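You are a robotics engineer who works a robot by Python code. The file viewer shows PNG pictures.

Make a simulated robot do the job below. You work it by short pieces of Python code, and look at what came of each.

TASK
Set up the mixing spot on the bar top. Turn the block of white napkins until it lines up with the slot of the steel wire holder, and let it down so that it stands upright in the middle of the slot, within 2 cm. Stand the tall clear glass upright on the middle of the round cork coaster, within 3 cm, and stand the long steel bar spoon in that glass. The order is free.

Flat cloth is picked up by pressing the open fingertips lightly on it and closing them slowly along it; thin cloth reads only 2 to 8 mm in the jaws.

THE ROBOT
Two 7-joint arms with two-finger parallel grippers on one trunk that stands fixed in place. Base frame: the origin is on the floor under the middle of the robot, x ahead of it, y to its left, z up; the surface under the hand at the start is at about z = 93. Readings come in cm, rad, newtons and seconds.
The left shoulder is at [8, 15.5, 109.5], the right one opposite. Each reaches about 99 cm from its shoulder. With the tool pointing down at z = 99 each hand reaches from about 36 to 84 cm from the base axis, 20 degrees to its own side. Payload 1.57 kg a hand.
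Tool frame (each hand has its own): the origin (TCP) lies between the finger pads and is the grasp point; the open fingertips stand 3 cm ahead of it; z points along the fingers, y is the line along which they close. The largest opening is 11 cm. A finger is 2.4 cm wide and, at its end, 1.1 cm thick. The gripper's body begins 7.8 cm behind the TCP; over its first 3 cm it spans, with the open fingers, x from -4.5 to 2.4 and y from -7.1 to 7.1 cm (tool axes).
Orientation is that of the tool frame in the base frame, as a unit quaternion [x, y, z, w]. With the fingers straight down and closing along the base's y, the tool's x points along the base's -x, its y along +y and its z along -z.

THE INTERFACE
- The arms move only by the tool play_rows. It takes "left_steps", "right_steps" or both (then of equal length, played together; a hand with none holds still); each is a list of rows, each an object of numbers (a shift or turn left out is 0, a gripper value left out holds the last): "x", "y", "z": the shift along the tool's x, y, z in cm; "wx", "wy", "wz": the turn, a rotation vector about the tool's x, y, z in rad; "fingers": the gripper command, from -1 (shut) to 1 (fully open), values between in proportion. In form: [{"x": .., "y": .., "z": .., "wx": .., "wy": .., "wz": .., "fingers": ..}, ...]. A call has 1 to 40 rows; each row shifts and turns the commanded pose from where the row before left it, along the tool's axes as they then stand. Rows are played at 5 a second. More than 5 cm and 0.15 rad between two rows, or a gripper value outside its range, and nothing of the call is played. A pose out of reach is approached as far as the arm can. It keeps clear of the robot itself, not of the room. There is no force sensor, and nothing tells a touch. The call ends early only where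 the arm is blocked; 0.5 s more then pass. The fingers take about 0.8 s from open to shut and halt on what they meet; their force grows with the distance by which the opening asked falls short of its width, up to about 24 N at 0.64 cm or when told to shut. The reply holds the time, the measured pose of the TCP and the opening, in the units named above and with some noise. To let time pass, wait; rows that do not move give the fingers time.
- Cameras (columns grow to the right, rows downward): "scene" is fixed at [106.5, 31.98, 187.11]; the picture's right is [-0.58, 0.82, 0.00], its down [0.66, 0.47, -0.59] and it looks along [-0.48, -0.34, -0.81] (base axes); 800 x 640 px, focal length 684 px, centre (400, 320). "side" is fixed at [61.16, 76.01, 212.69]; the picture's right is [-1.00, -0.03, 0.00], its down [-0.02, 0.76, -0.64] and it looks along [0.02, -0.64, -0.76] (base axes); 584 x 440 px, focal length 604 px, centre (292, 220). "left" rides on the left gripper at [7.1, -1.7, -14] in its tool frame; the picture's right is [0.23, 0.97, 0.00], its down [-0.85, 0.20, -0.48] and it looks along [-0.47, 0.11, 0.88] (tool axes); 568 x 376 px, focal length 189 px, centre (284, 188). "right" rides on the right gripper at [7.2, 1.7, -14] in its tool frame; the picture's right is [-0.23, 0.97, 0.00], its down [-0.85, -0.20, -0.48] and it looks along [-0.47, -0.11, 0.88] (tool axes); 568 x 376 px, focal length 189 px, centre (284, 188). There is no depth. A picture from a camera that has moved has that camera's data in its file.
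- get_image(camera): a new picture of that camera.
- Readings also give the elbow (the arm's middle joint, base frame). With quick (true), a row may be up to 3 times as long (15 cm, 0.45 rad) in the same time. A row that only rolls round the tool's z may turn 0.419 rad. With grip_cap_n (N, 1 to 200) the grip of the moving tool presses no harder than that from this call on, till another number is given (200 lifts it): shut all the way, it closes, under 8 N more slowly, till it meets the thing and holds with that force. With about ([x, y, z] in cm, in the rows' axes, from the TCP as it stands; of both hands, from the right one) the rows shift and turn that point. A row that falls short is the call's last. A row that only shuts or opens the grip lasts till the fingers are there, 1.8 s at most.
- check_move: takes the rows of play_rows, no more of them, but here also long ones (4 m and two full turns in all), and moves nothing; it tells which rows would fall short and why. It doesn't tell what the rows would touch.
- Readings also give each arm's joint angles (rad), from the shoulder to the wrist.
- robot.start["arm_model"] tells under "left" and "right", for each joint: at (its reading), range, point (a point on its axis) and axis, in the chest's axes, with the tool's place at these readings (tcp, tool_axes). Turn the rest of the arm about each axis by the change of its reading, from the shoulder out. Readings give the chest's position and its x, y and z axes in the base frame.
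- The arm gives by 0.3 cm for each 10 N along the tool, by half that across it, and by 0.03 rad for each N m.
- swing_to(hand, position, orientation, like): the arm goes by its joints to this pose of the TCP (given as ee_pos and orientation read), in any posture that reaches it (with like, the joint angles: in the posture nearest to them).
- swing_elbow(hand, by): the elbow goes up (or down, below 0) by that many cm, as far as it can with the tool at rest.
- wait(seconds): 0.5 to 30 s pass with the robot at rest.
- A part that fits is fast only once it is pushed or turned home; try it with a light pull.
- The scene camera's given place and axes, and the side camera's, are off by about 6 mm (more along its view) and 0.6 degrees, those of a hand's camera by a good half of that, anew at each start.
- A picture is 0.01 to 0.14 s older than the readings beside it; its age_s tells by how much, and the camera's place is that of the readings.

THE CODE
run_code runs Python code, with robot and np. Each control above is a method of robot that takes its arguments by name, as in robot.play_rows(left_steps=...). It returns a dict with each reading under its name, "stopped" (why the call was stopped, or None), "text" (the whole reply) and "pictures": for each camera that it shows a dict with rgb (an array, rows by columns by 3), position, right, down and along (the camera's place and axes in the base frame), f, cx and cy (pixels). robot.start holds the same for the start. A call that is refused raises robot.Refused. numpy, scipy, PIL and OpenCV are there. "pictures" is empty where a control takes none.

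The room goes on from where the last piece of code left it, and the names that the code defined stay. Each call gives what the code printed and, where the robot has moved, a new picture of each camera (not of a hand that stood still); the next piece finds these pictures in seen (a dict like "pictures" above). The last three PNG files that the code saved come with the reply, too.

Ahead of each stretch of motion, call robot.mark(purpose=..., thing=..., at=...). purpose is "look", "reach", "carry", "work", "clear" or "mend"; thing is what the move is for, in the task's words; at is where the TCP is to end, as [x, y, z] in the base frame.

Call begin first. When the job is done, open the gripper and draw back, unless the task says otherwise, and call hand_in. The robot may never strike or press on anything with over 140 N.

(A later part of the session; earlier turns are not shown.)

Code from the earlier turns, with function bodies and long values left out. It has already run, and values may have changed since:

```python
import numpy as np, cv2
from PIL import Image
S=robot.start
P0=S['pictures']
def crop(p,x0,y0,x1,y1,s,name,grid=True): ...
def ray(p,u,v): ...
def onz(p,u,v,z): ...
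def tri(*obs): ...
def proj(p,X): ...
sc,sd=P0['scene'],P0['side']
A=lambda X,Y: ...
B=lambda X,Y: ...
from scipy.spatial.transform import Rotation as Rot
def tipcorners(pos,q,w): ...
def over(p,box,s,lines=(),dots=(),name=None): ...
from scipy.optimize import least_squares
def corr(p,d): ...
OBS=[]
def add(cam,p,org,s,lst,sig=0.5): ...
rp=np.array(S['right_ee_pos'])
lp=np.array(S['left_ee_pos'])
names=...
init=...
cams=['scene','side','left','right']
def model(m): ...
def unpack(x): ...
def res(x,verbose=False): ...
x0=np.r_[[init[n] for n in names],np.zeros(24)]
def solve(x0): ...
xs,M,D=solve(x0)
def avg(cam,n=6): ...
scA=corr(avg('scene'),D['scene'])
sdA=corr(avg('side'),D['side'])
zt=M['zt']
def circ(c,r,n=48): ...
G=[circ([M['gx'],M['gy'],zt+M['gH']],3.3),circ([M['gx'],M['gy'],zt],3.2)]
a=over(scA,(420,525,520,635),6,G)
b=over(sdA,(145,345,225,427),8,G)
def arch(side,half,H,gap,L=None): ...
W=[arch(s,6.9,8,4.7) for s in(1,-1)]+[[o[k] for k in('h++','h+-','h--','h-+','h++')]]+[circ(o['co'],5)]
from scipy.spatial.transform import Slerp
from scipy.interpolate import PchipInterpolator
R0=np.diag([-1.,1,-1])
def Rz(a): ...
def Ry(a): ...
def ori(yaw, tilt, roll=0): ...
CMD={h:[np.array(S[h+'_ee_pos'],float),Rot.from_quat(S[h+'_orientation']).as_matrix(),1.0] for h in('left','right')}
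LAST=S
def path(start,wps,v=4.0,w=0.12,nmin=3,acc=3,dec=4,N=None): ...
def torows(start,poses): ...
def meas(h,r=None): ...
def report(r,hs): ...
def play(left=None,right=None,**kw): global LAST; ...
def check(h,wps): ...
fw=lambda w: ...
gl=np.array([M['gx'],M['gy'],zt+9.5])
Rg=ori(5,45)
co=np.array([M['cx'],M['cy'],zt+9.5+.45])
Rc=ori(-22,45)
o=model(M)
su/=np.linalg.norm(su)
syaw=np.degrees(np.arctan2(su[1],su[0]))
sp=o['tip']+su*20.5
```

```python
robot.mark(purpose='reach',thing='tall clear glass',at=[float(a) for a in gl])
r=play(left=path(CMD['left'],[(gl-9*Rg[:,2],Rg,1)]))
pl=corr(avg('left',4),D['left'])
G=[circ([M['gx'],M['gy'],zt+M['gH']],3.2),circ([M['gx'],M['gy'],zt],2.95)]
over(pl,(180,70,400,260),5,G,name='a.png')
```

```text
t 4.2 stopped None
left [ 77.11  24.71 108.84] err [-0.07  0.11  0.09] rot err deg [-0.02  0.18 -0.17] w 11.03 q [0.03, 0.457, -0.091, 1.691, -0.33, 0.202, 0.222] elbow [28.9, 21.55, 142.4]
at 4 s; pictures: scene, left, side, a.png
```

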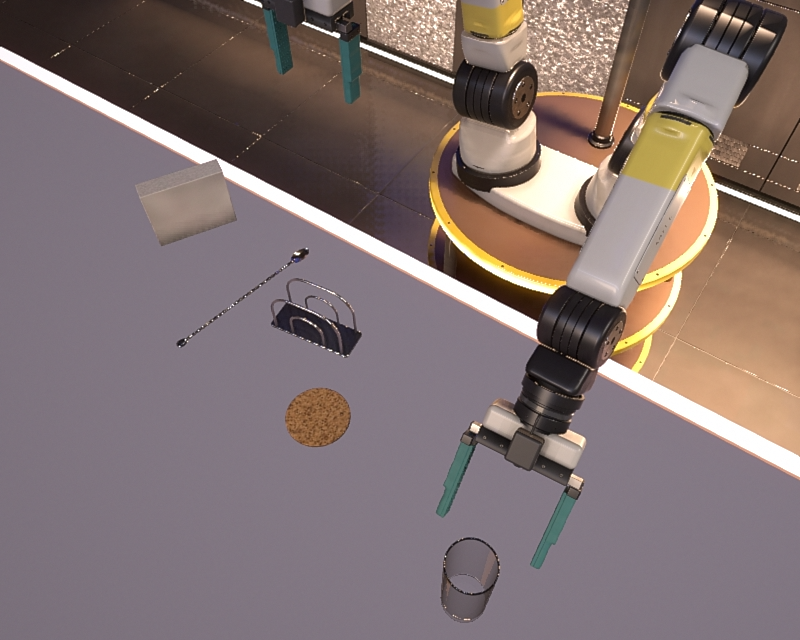

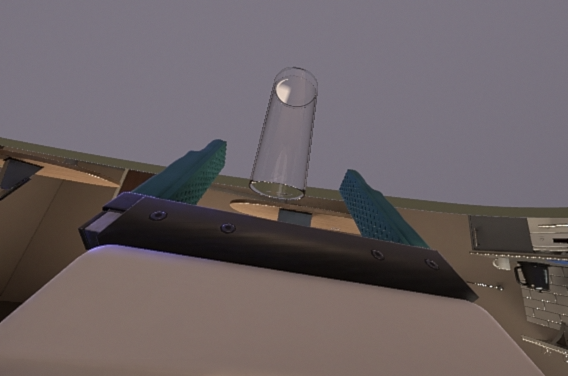

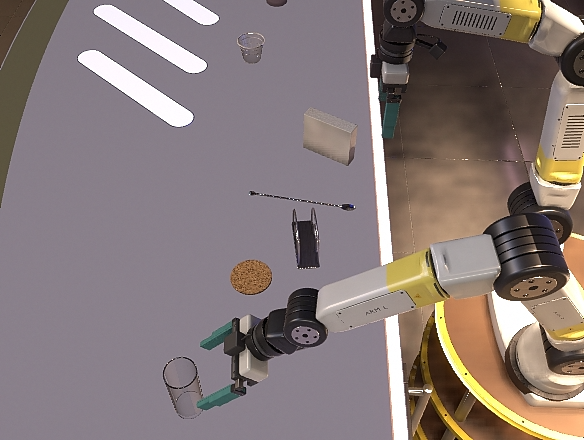

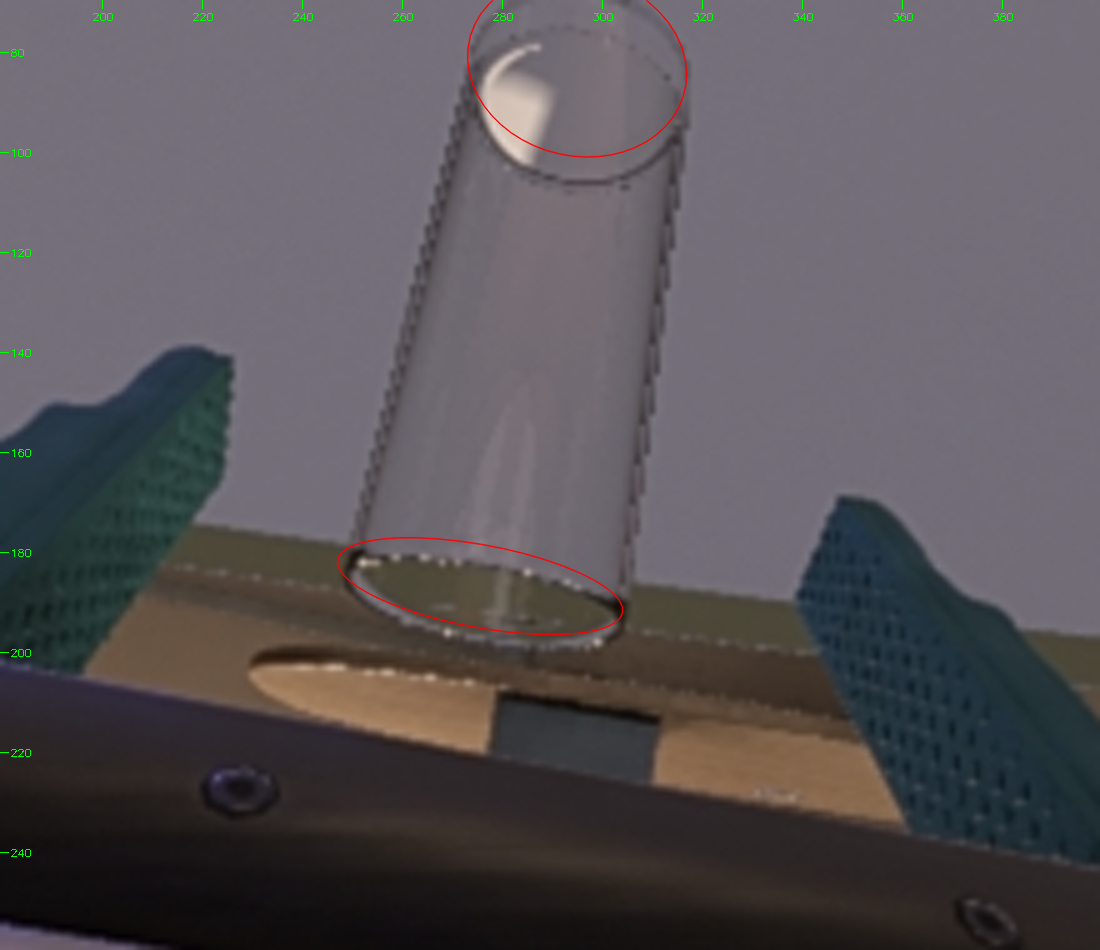

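```python
PIC={'pre_glass':dict(scene=avg('scene',4),side=avg('side',4),left=avg('left',4),r=LAST)}
gl=gl+[0,0.08,0.1]
r=play(left=path(CMD['left'],[(gl,Rg,fw(9.5))],v=3))
r=play(left=[[gl,Rg,-1]],grip_cap_n=16)
```

```text
t 6.4 stopped None
left [ 83.62  25.52 102.7 ] err [0.1  0.29 0.22] rot err deg [ 0.03  0.03 -0.27] w 9.73 q [0.073, 0.677, -0.065, 1.491, -0.319, 0.176, 0.202] elbow [35.54, 22.1, 136.71]
t 8.1 stopped None
left [ 83.57  25.48 102.73] err [0.05 0.25 0.25] rot err deg [-0.18 -0.08 -0.36] w 6.24 q [0.072, 0.675, -0.066, 1.497, -0.319, 0.166, 0.206] elbow [35.34, 22.21, 137.0]
at 8 s; pictures: scene, left, side
```

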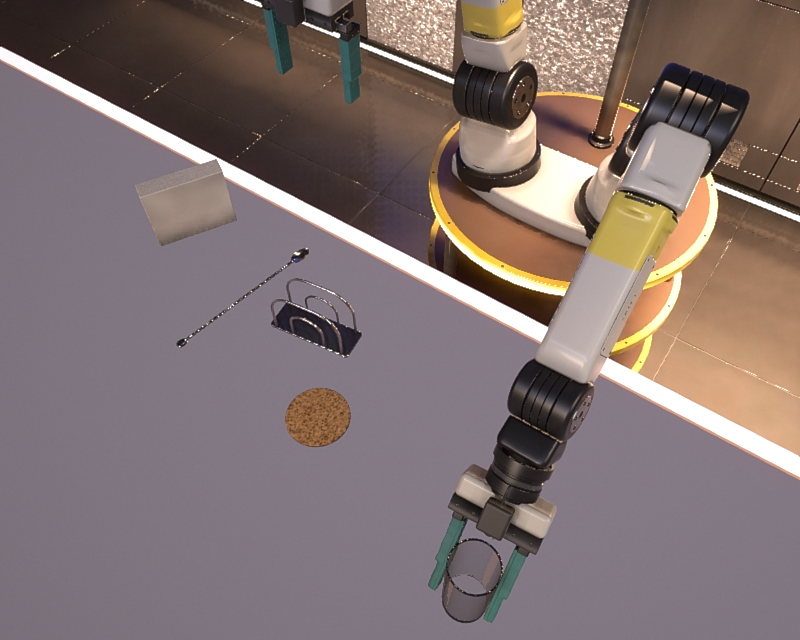

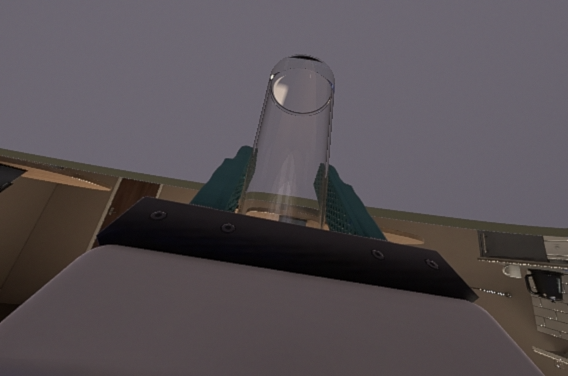

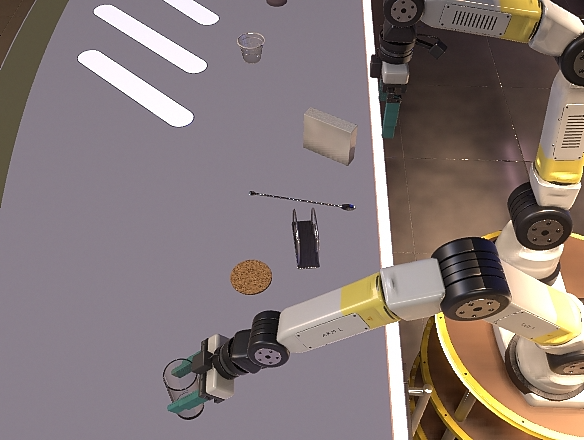

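```python
zg=102.72
co=np.array([M['cx'],M['cy'],zg+.45])
robot.mark(purpose='carry',thing='tall clear glass',at=[float(a) for a in co])
g0=CMD['left'][0]
r=play(left=path(CMD['left'],[(g0+[-.2,-1,3.5],Rg,-1),(np.array([79,9,zg+6]),ori(-9,45),-1),(co+[.1,1,4],Rc,-1),(co+[0,0,1.8],Rc,-1)],v=3.5))
PIC['over_co']=dict(scene=avg('scene',4),side=avg('side',4),left=avg('left',4),r=LAST)
p,R=meas('left')
G=[circ([p[0],p[1],p[2]-zg+zt+M['gH']],3.2),circ([p[0],p[1],p[2]-zg+zt],2.95),circ(o['co'],5)]
over(corr(PIC['over_co']['left'],D['left']),(200,20,400,220),5,G,name='a.png')
a=over(corr(PIC['over_co']['scene'],D['scene']),(255,320,375,455),6,G);b=over(corr(PIC['over_co']['side'],D['side']),(210,212,290,302),9,G)
Image.fromarray(np.hstack([a,b])).save('b.png')
```

```text
t 12.2 stopped None
left [ 73.55  -6.94 105.22] err [0.02 0.11 0.25] rot err deg [-0.02 -0.29 -0.07] w 6.23 q [-0.422, 0.564, -0.103, 1.758, -0.384, 0.089, 0.278] elbow [30.39, 11.04, 141.8]
at 12 s; pictures: scene, left, side, a.png, b.png
```

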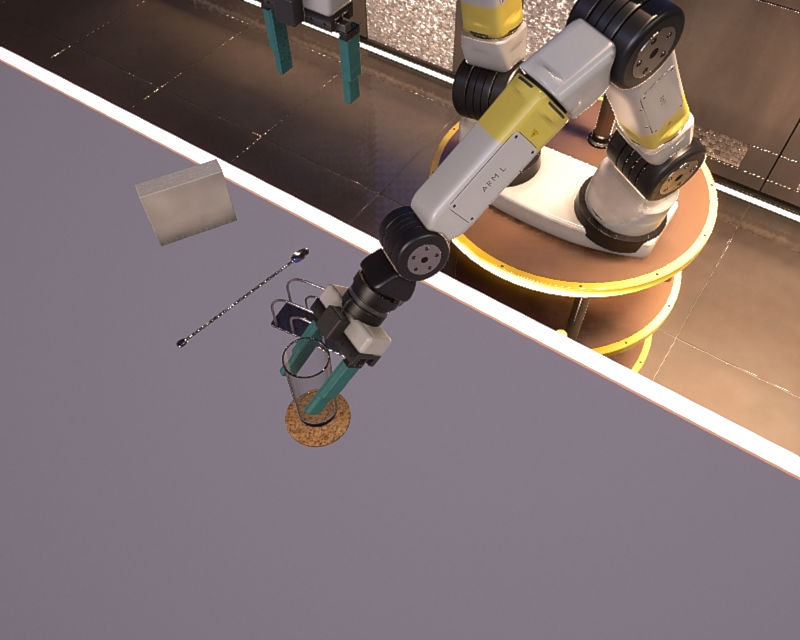

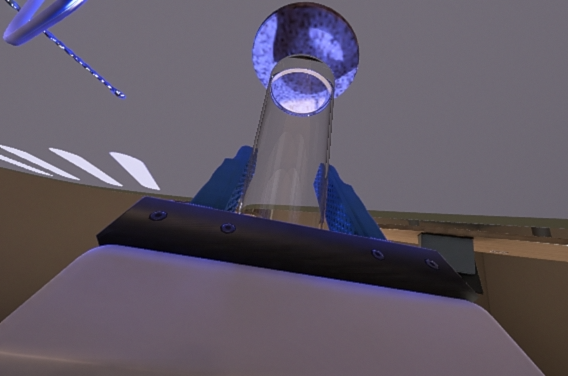

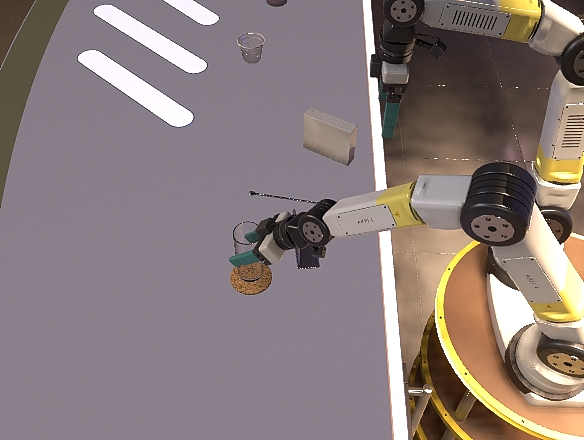

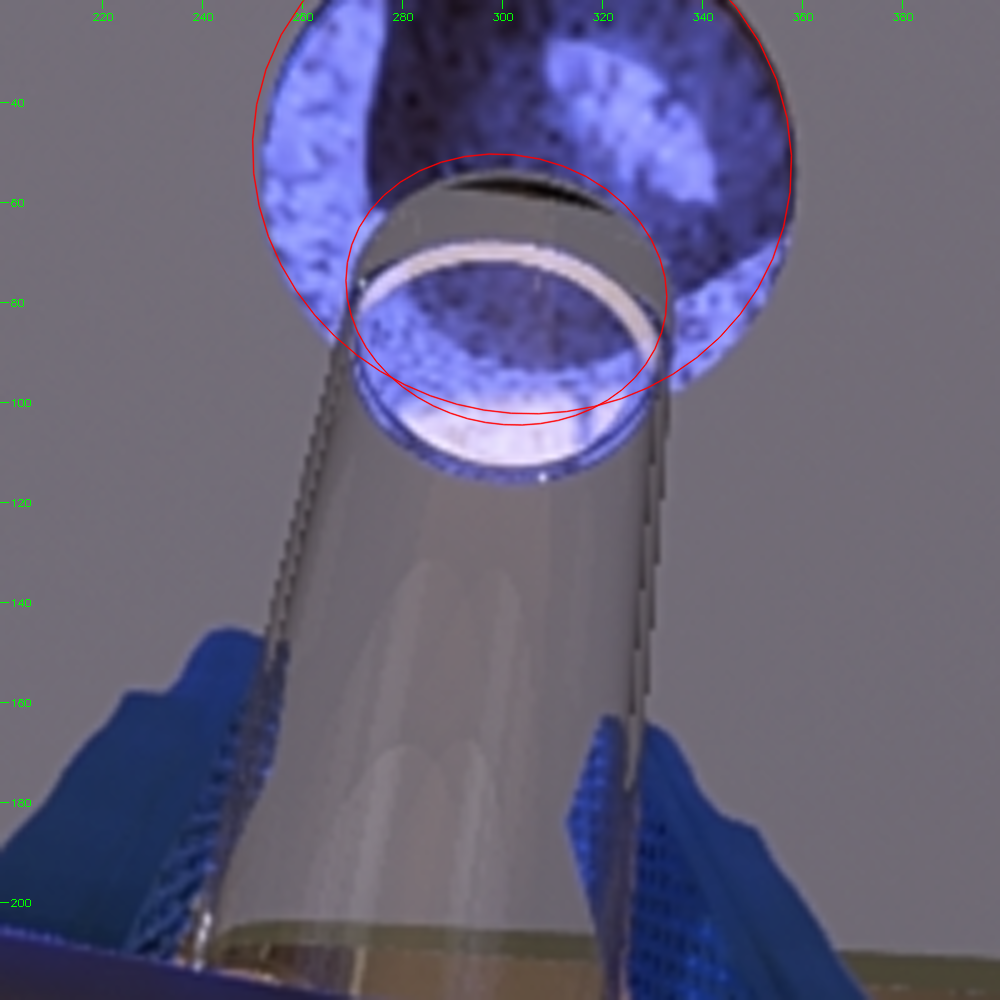

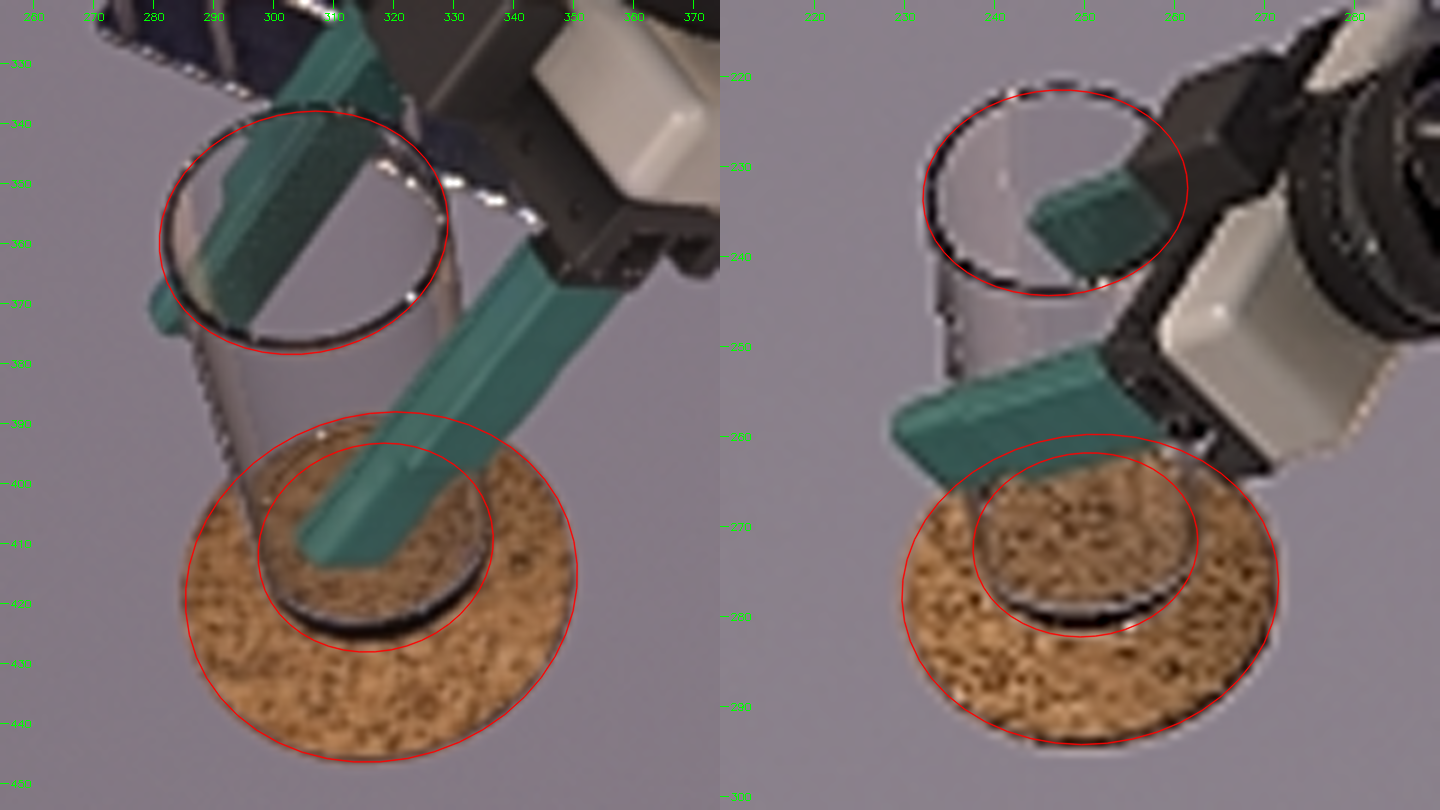

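```python
tgt=np.array([co[0],co[1],102.75])
r=play(left=path(CMD['left'],[(tgt,Rc,-1)],v=0.9,acc=1,dec=3))
PIC['on_co']=dict(left=avg('left',4),r=LAST)
a=crop(PIC['over_co']['left'],240,0,370,130,5,None);b=crop(PIC['on_co']['left'],240,0,370,130,5,None)
Image.fromarray(np.hstack([a,b])).save('a.png')
```

```text
t 13.3 stopped None
left [ 73.6   -6.88 103.26] err [0.07 0.17 0.51] rot err deg [-0.08 -0.28 -0.22] w 6.23 q [-0.435, 0.595, -0.127, 1.772, -0.38, 0.042, 0.283] elbow [30.86, 10.56, 141.19]
at 13 s; pictures: scene, left, side, a.png
```

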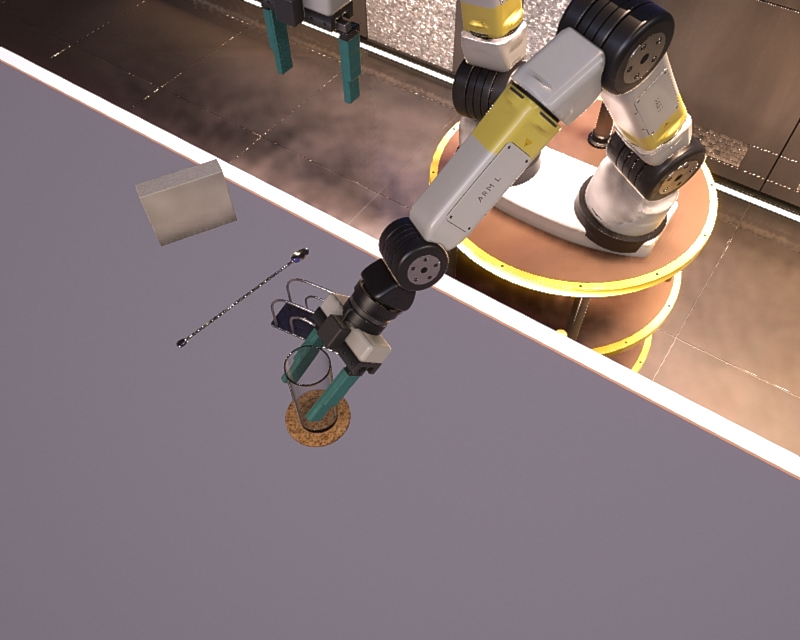

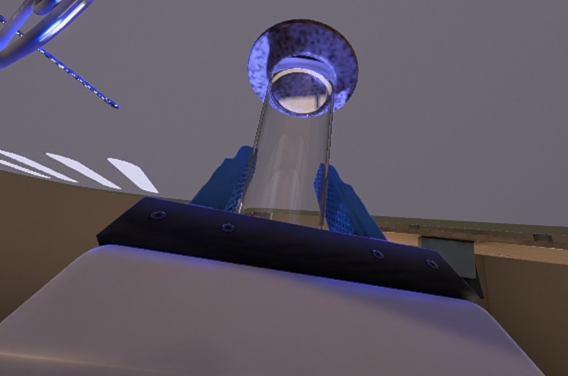

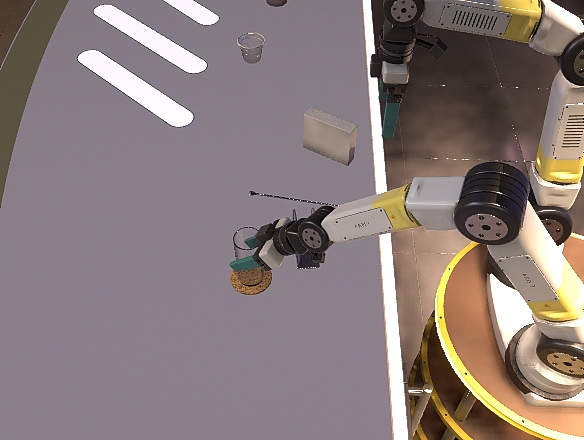

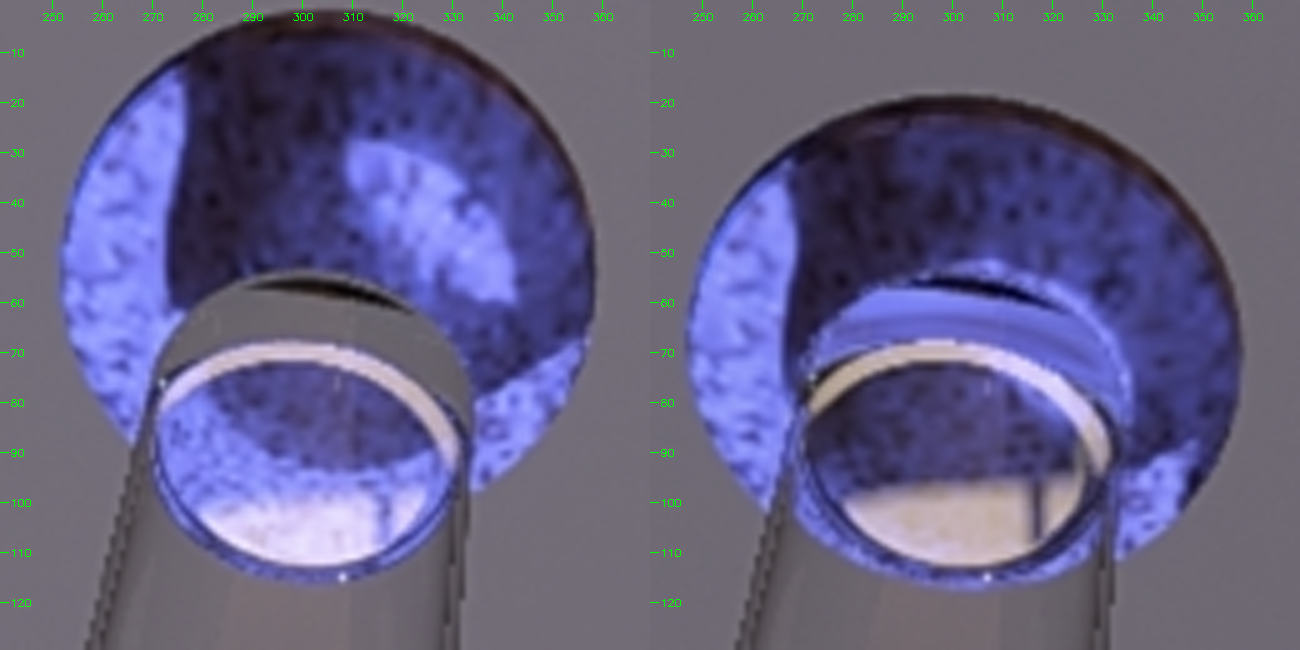

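```python
park=np.array([52,20,122.])
robot.mark(purpose='clear',thing='tall clear glass',at=[float(a) for a in park])
c0=CMD['left'][0]
r=play(left=[[c0,Rc,1]])
sp=o['tip']+su*20.0;sp[2]=zt+3.1
Rsp=ori(syaw,0)
Lp=path(CMD['left'],[(c0-7*Rc[:,2]+[0,0,1],Rc,1),(c0-13*Rc[:,2]+[0,2,3],ori(-18,43),1),(park,ori(0,25),1)])
Rp=path(CMD['right'],[(sp+[-2,0.5,13],Rsp,fw(4.5)),(sp+[0,0,4.5],Rsp,fw(3.5))])
print(len(Lp),len(Rp))
robot.mark(purpose='reach',thing='long steel bar spoon (the left hand draws back from the glass)',at=[float(a) for a in sp])
r=play(left=Lp,right=[list(CMD['right'])]*3+Rp)
PIC['pre_spoon']=dict(scene=avg('scene',4),side=avg('side',4),right=avg('right',4),r=LAST)
pr=corr(PIC['pre_spoon']['right'],D['right'])
over(pr,(170,0,400,230),4,[[o['tip'],o['neck'],o['knob']]],[o['tip'],o['neck'],o['knob']],name='a.png')
```

```text
t 14.5 stopped None
left [ 73.69  -6.9  103.03] err [0.16 0.15 0.28] rot err deg [-0.02 -0.18 -0.33] w 11.01 q [-0.438, 0.599, -0.133, 1.77, -0.38, 0.042, 0.283] elbow [31.21, 10.18, 141.09]
15 14
t 18.8 stopped None
left [ 52.06  19.92 122.19] err [ 0.06 -0.08  0.19] rot err deg [ 0.2  -0.18  0.16] w 11.01 q [-0.344, -0.14, -0.271, 1.939, -0.271, 0.916, 0.152] elbow [6.77, 23.24, 148.21]
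right [ 67.41 -33.08 100.58] err [-0.12  0.11  0.1 ] rot err deg [ 0.02  0.23 -0.13] w 3.74 q [0.19, 0.674, -0.094, 1.302, -0.103, 1.127, -0.058] elbow [35.1, -25.69, 136.65]
at 19 s; pictures: scene, right, left, side, a.png
```

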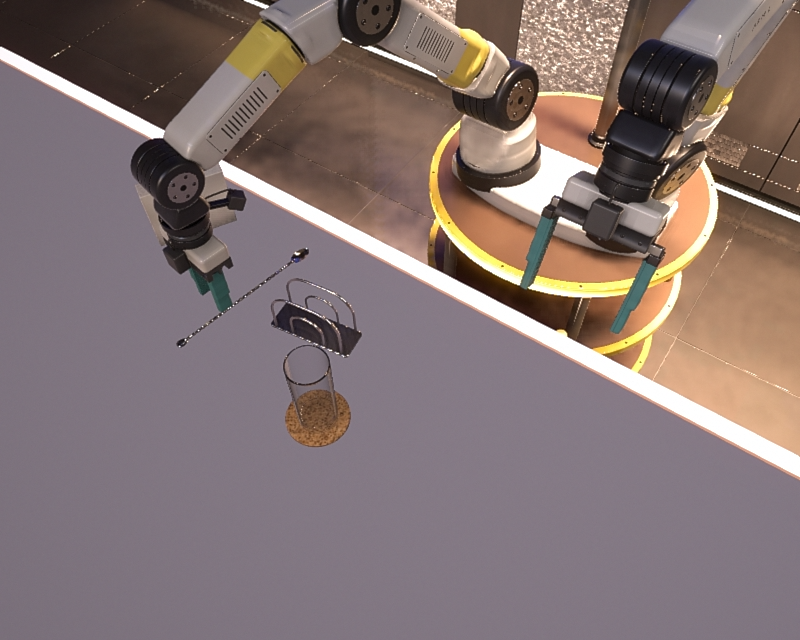

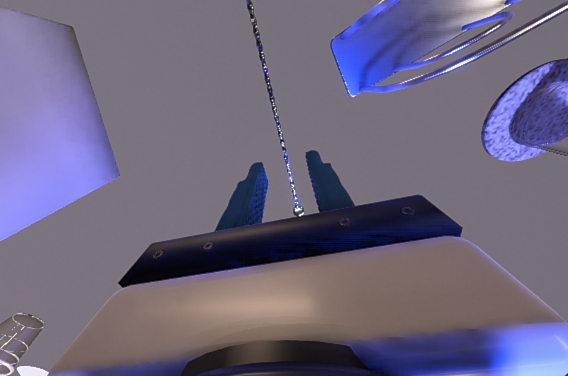

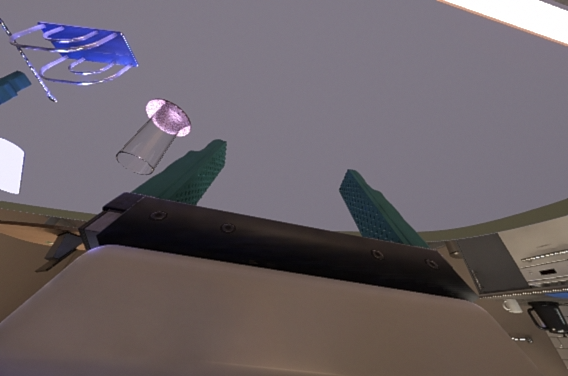

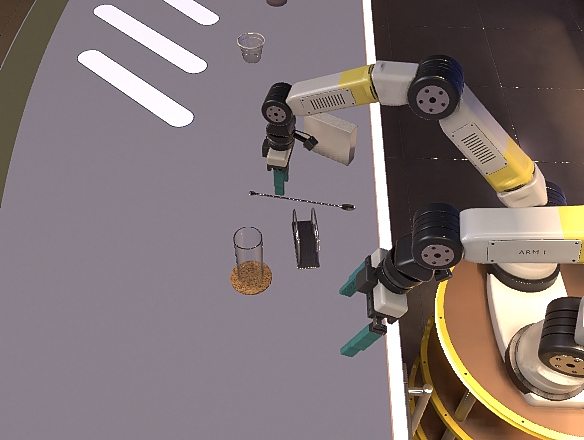

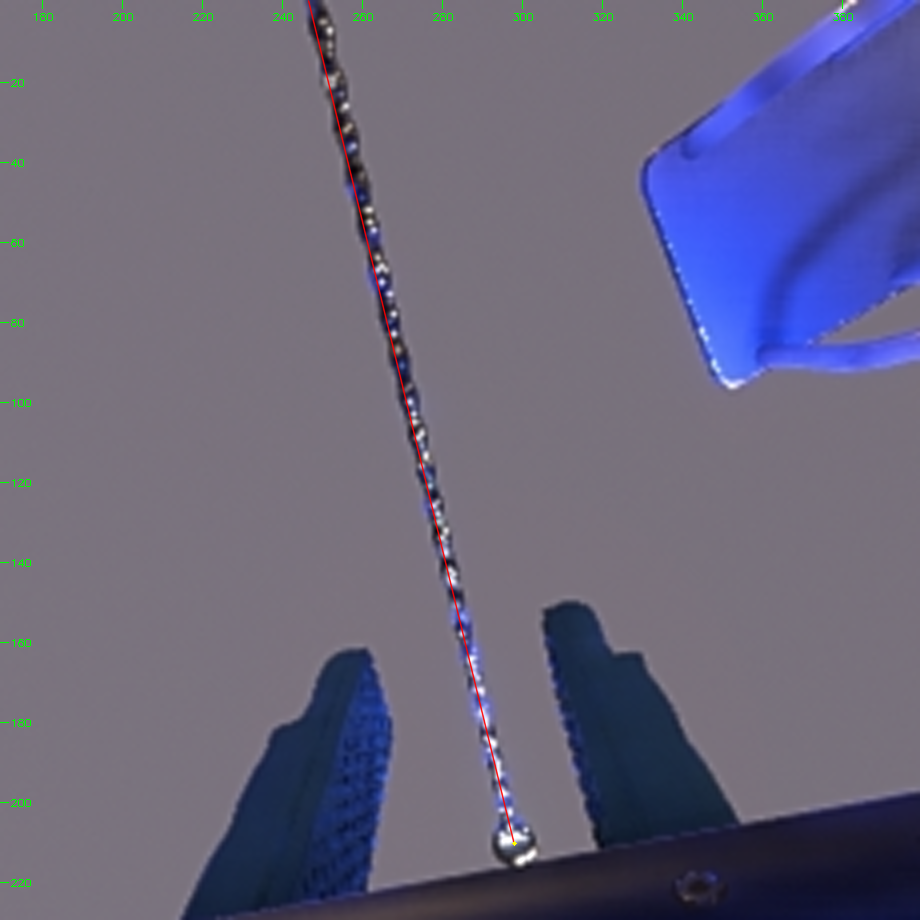

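```python
Q=PIC['pre_spoon']
o=model(M)
box=[[o[k] for k in('ntFF','ntFB','ntNB','ntNF','ntFF','nbFF','nbNF','ntNF')],[o[k] for k in('h++','h+-','h--','h-+','h++')],circ(o['co'],5)]
over(pr,(0,0,568,260),3,box,name='a.png')
p,R=meas('right');L=[list(c)+[c[0]] for c in tipcorners(p,LAST['right_orientation'],LAST['right_width'])]
a=over(corr(Q['scene'],D['scene']),(175,255,245,325),10,L);b=over(corr(Q['side'],D['side']),(255,155,305,205),14,L)
Image.fromarray(np.hstack([a,b])).save('b.png')
over(corr(avg('left',4),D['left']),(0,0,240,190),5,box,[o['knob']],name='c.png')
PIC['park']=dict(left=avg('left',4),r=LAST)
```

```text
at 19 s; pictures: a.png, b.png, c.png
```

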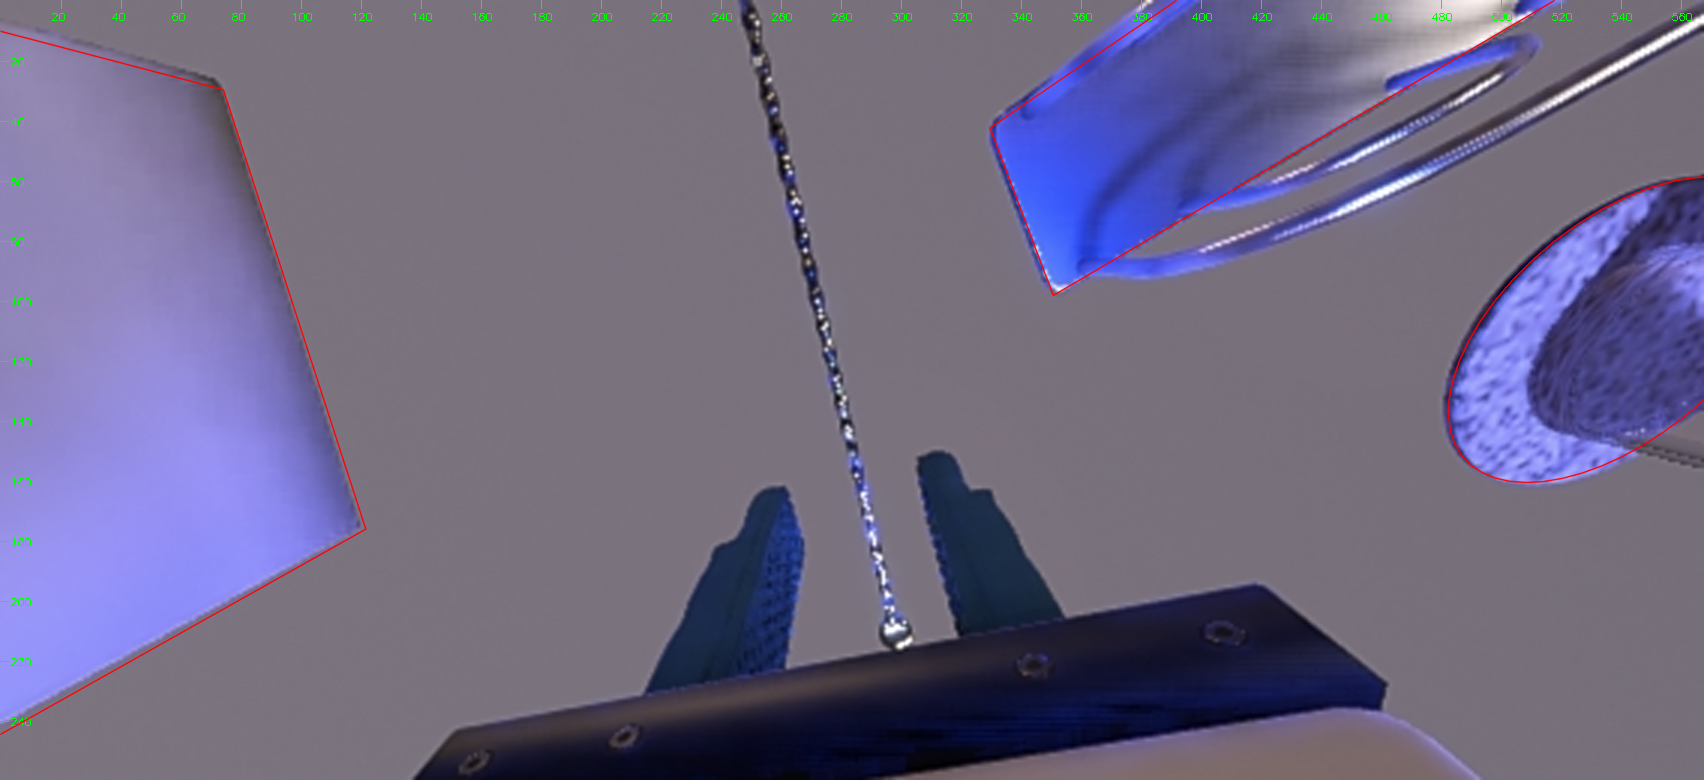

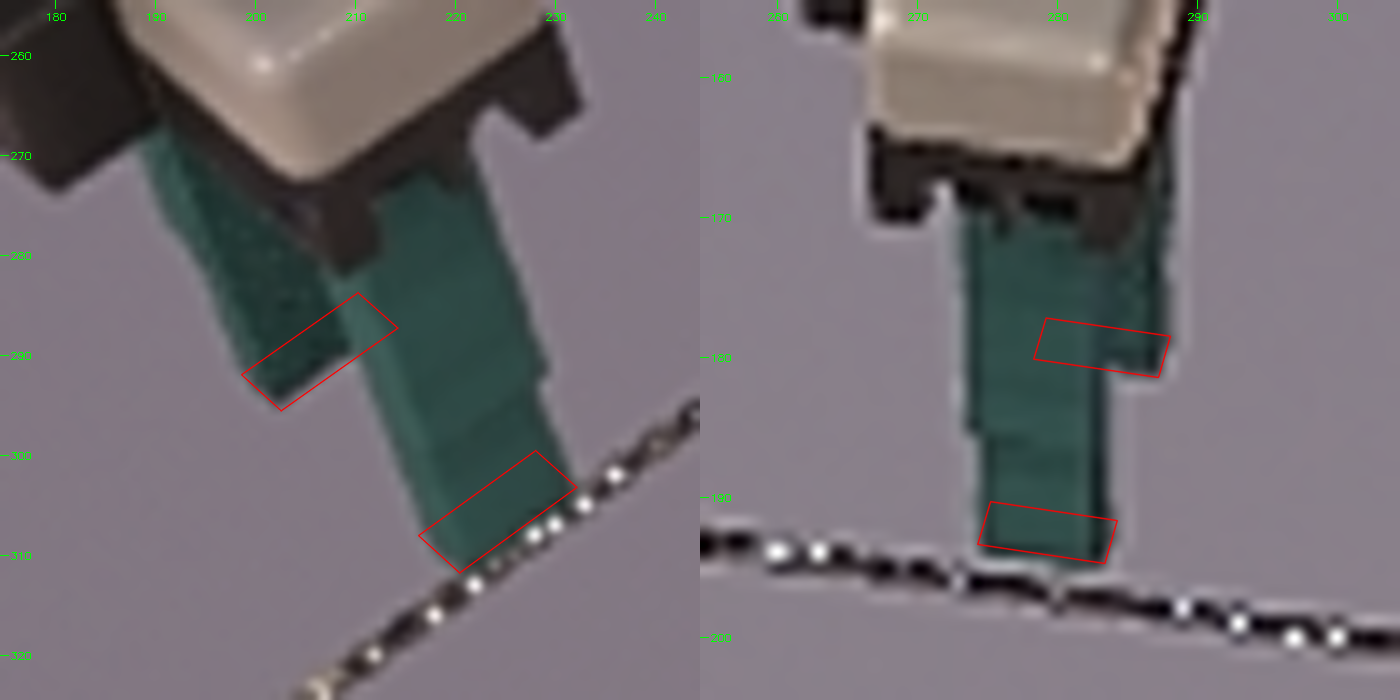

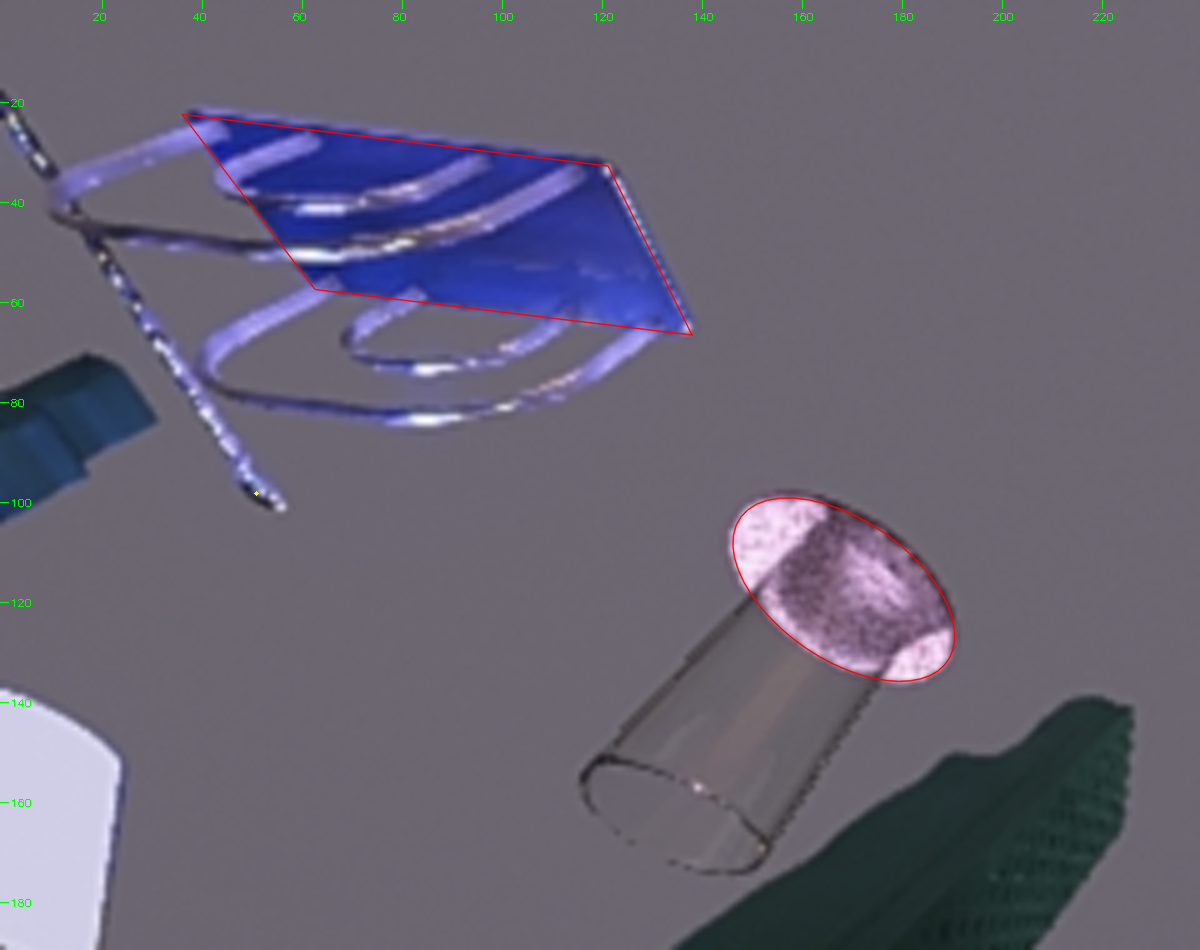

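```python
p,R=meas('right');w=LAST['right_width']
T=lambda x,y,z=3:p+R@np.array([x,y,z])
add('right',Q['right'],(0,0),3,[('nbNF',220,81),('nbFF',360,526),('h--',988,124),('h-+',1056,298),('knob',896,633)],0.6)
add('left',PIC['park']['left'],(0,0),5,[('h--',183,112),('h+-',612,166),('h++',695,335),('knob',264,496)],0.8)
add('scene',Q['scene'],(175,255),10,[(T(0,w/2+1.1),516,530),(T(-1.15,-w/2),280,404)],0.6)
add('side',Q['side'],(255,155),14,[(T(0,w/2+1.1),343,560)],0.6)
add('right',Q['right'],(170,0),4,[(T(1.15,-w/2),369,650),(T(1.15,w/2),543,609)],1.0)
OBS=[ob for ob in OBS if not(ob[0]=='left' and isinstance(ob[2],str) and ob[2]=='co')]
xs,M,D=solve(xs);o=model(M);zt=M['zt']
pr=corr(Q['right'],D['right'])
for X,Y in((318,5),(362,190),(410,400),(455,600),(500,800),(514,845)):
    print(onz(pr,170+X/4,Y/4,zt+.45))
print(o['knob'],o['neck'],o['tip'])
```

```text
scene [ 42.91  17.45 132.99] [-0.97 -0.43]
side [ 44.62 -18.82 128.22] [-0.87 -0.18]
scene h-+ [-0.85  0.82]
scene h+- [ 1.05 -0.14]
right knob [0.11 1.01]
left tip [1.54 0.15]
left knob [-1.18 -0.53]
right [ 65.96 -34.74  97.59] [ 1.2  -0.45]
right [ 66.57 -31.05  97.58] [-3.18  1.2 ]
{'zt': (np.float64(92.949), np.float64(0.15)), 'nx': (np.float64(54.996), np.float64(0.09)), 'ny': (np.float64(-51.161), np.float64(0.13)), 'na': (np.float64(-0.511), np.float64(0.01)), 'nL': (np.float64(14.522), np.float64(0.06)), 'nW': (np.float64(3.5), np.float64(0.07)), 'nH': (np.float64(12.25), np.float64(0.08)), 'hx': (np.float64(60.833), np.float64(0.07)), 'hy': (np.float64(-17.666), np.float64(0.1)), 'ha': (np.float64(1.709), np.float64(0.0)), 'hL': (np.float64(14.876), np.float64(0.1)), 'hW': (np.float64(5.392), np.float64(0.07)), 'hz': (np.float64(0.254), np.float64(0.1)), 'kx': (np.float64(75.57), np.float64(0.09)), 'ky':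 (np.float64(-34.427), np.float64(0.13)), 'kz': (np.float64(0.202), np.float64(0.13)), 'tx': (np.float64(47.813), np.float64(0.11)), 'ty': (np.float64(-29.945), np.float64(0.16)), 'tz': (np.float64(0.618), np.float64(0.22)), 'ex': (np.float64(51.654), np.float64(0.11)), 'ey': (np.float64(-30.56), np.float64(0.16)), 'ez': (np.float64(0.337), np.float64(0.16)), 'cx': (np.float64(73.584), np.float64(0.11)), 'cy': (np.float64(-7.053), np.float64(0.12)), 'gx': (np.float64(83.591), np.float64(0.15)), 'gy': (np.float64(25.166), np.float64(0.11)), 'gH': (np.float64(14.716), np.float64(0.25))}
scene [ 0.05 -0.02  0.1 ] [-0.09 -0.17  0.79]
side [ 0.15 -0.37  0.38] [ 0.09 -0.06 -0.26]
left [-0.    0.21  0.88] [-0.28  0.09 -0.1 ]
right [-0.08  0.09  0.11] [ 0.07 -0.04 -0.26]
[ 54.11 -30.85  93.4 ]
[ 57.24 -31.35  93.4 ]
[ 61.58 -32.11  93.4 ]
[ 66.79 -33.03  93.4 ]
[ 73.55 -34.23  93.4 ]
[ 75.41 -34.43  93.4 ]
[ 75.57 -34.43  93.15] [ 51.65 -30.56  93.29] [ 47.81 -29.94  93.57]
at 19 s; pictures: none, as the robot has not moved
```

```python
sp=np.array([67.58,-33.26,95.92]);Rsp=ori(-9.5,0)
robot.mark(purpose='reach',thing='long steel bar spoon',at=[float(a) for a in sp])
r=play(right=path(CMD['right'],[(sp,Rsp,fw(2.2))],v=1.6,acc=1.5,dec=3))
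PIC['at_spoon']=dict(scene=avg('scene',4),side=avg('side',4),right=avg('right',4),left=avg('left',4),r=LAST)
Q=PIC['at_spoon']
print({k:v for k,v in robot.get_image(camera='right').items() if k not in('pictures',)})
crop(Q['right'],230,110,350,230,7,'a.png')
a=crop(Q['scene'],190,275,260,345,10,None);b=crop(Q['side'],255,165,305,215,14,None)
Image.fromarray(np.hstack([a,b])).save('b.png')
crop(Q['left'],0,30,90,120,9,'c.png');
```

```text
t 20.7 stopped None
right [ 67.64 -33.12  96.05] err [0.06 0.14 0.13] rot err deg [-0.1   0.24  0.1 ] w 2.71 q [0.202, 0.726, -0.096, 1.342, -0.103, 1.035, -0.059] elbow [36.21, -26.08, 134.83]
{'stopped': None, 'text': 'taken', 'taken': ''}
at 21 s; pictures: scene, right, side, a.png, b.png, c.png
```

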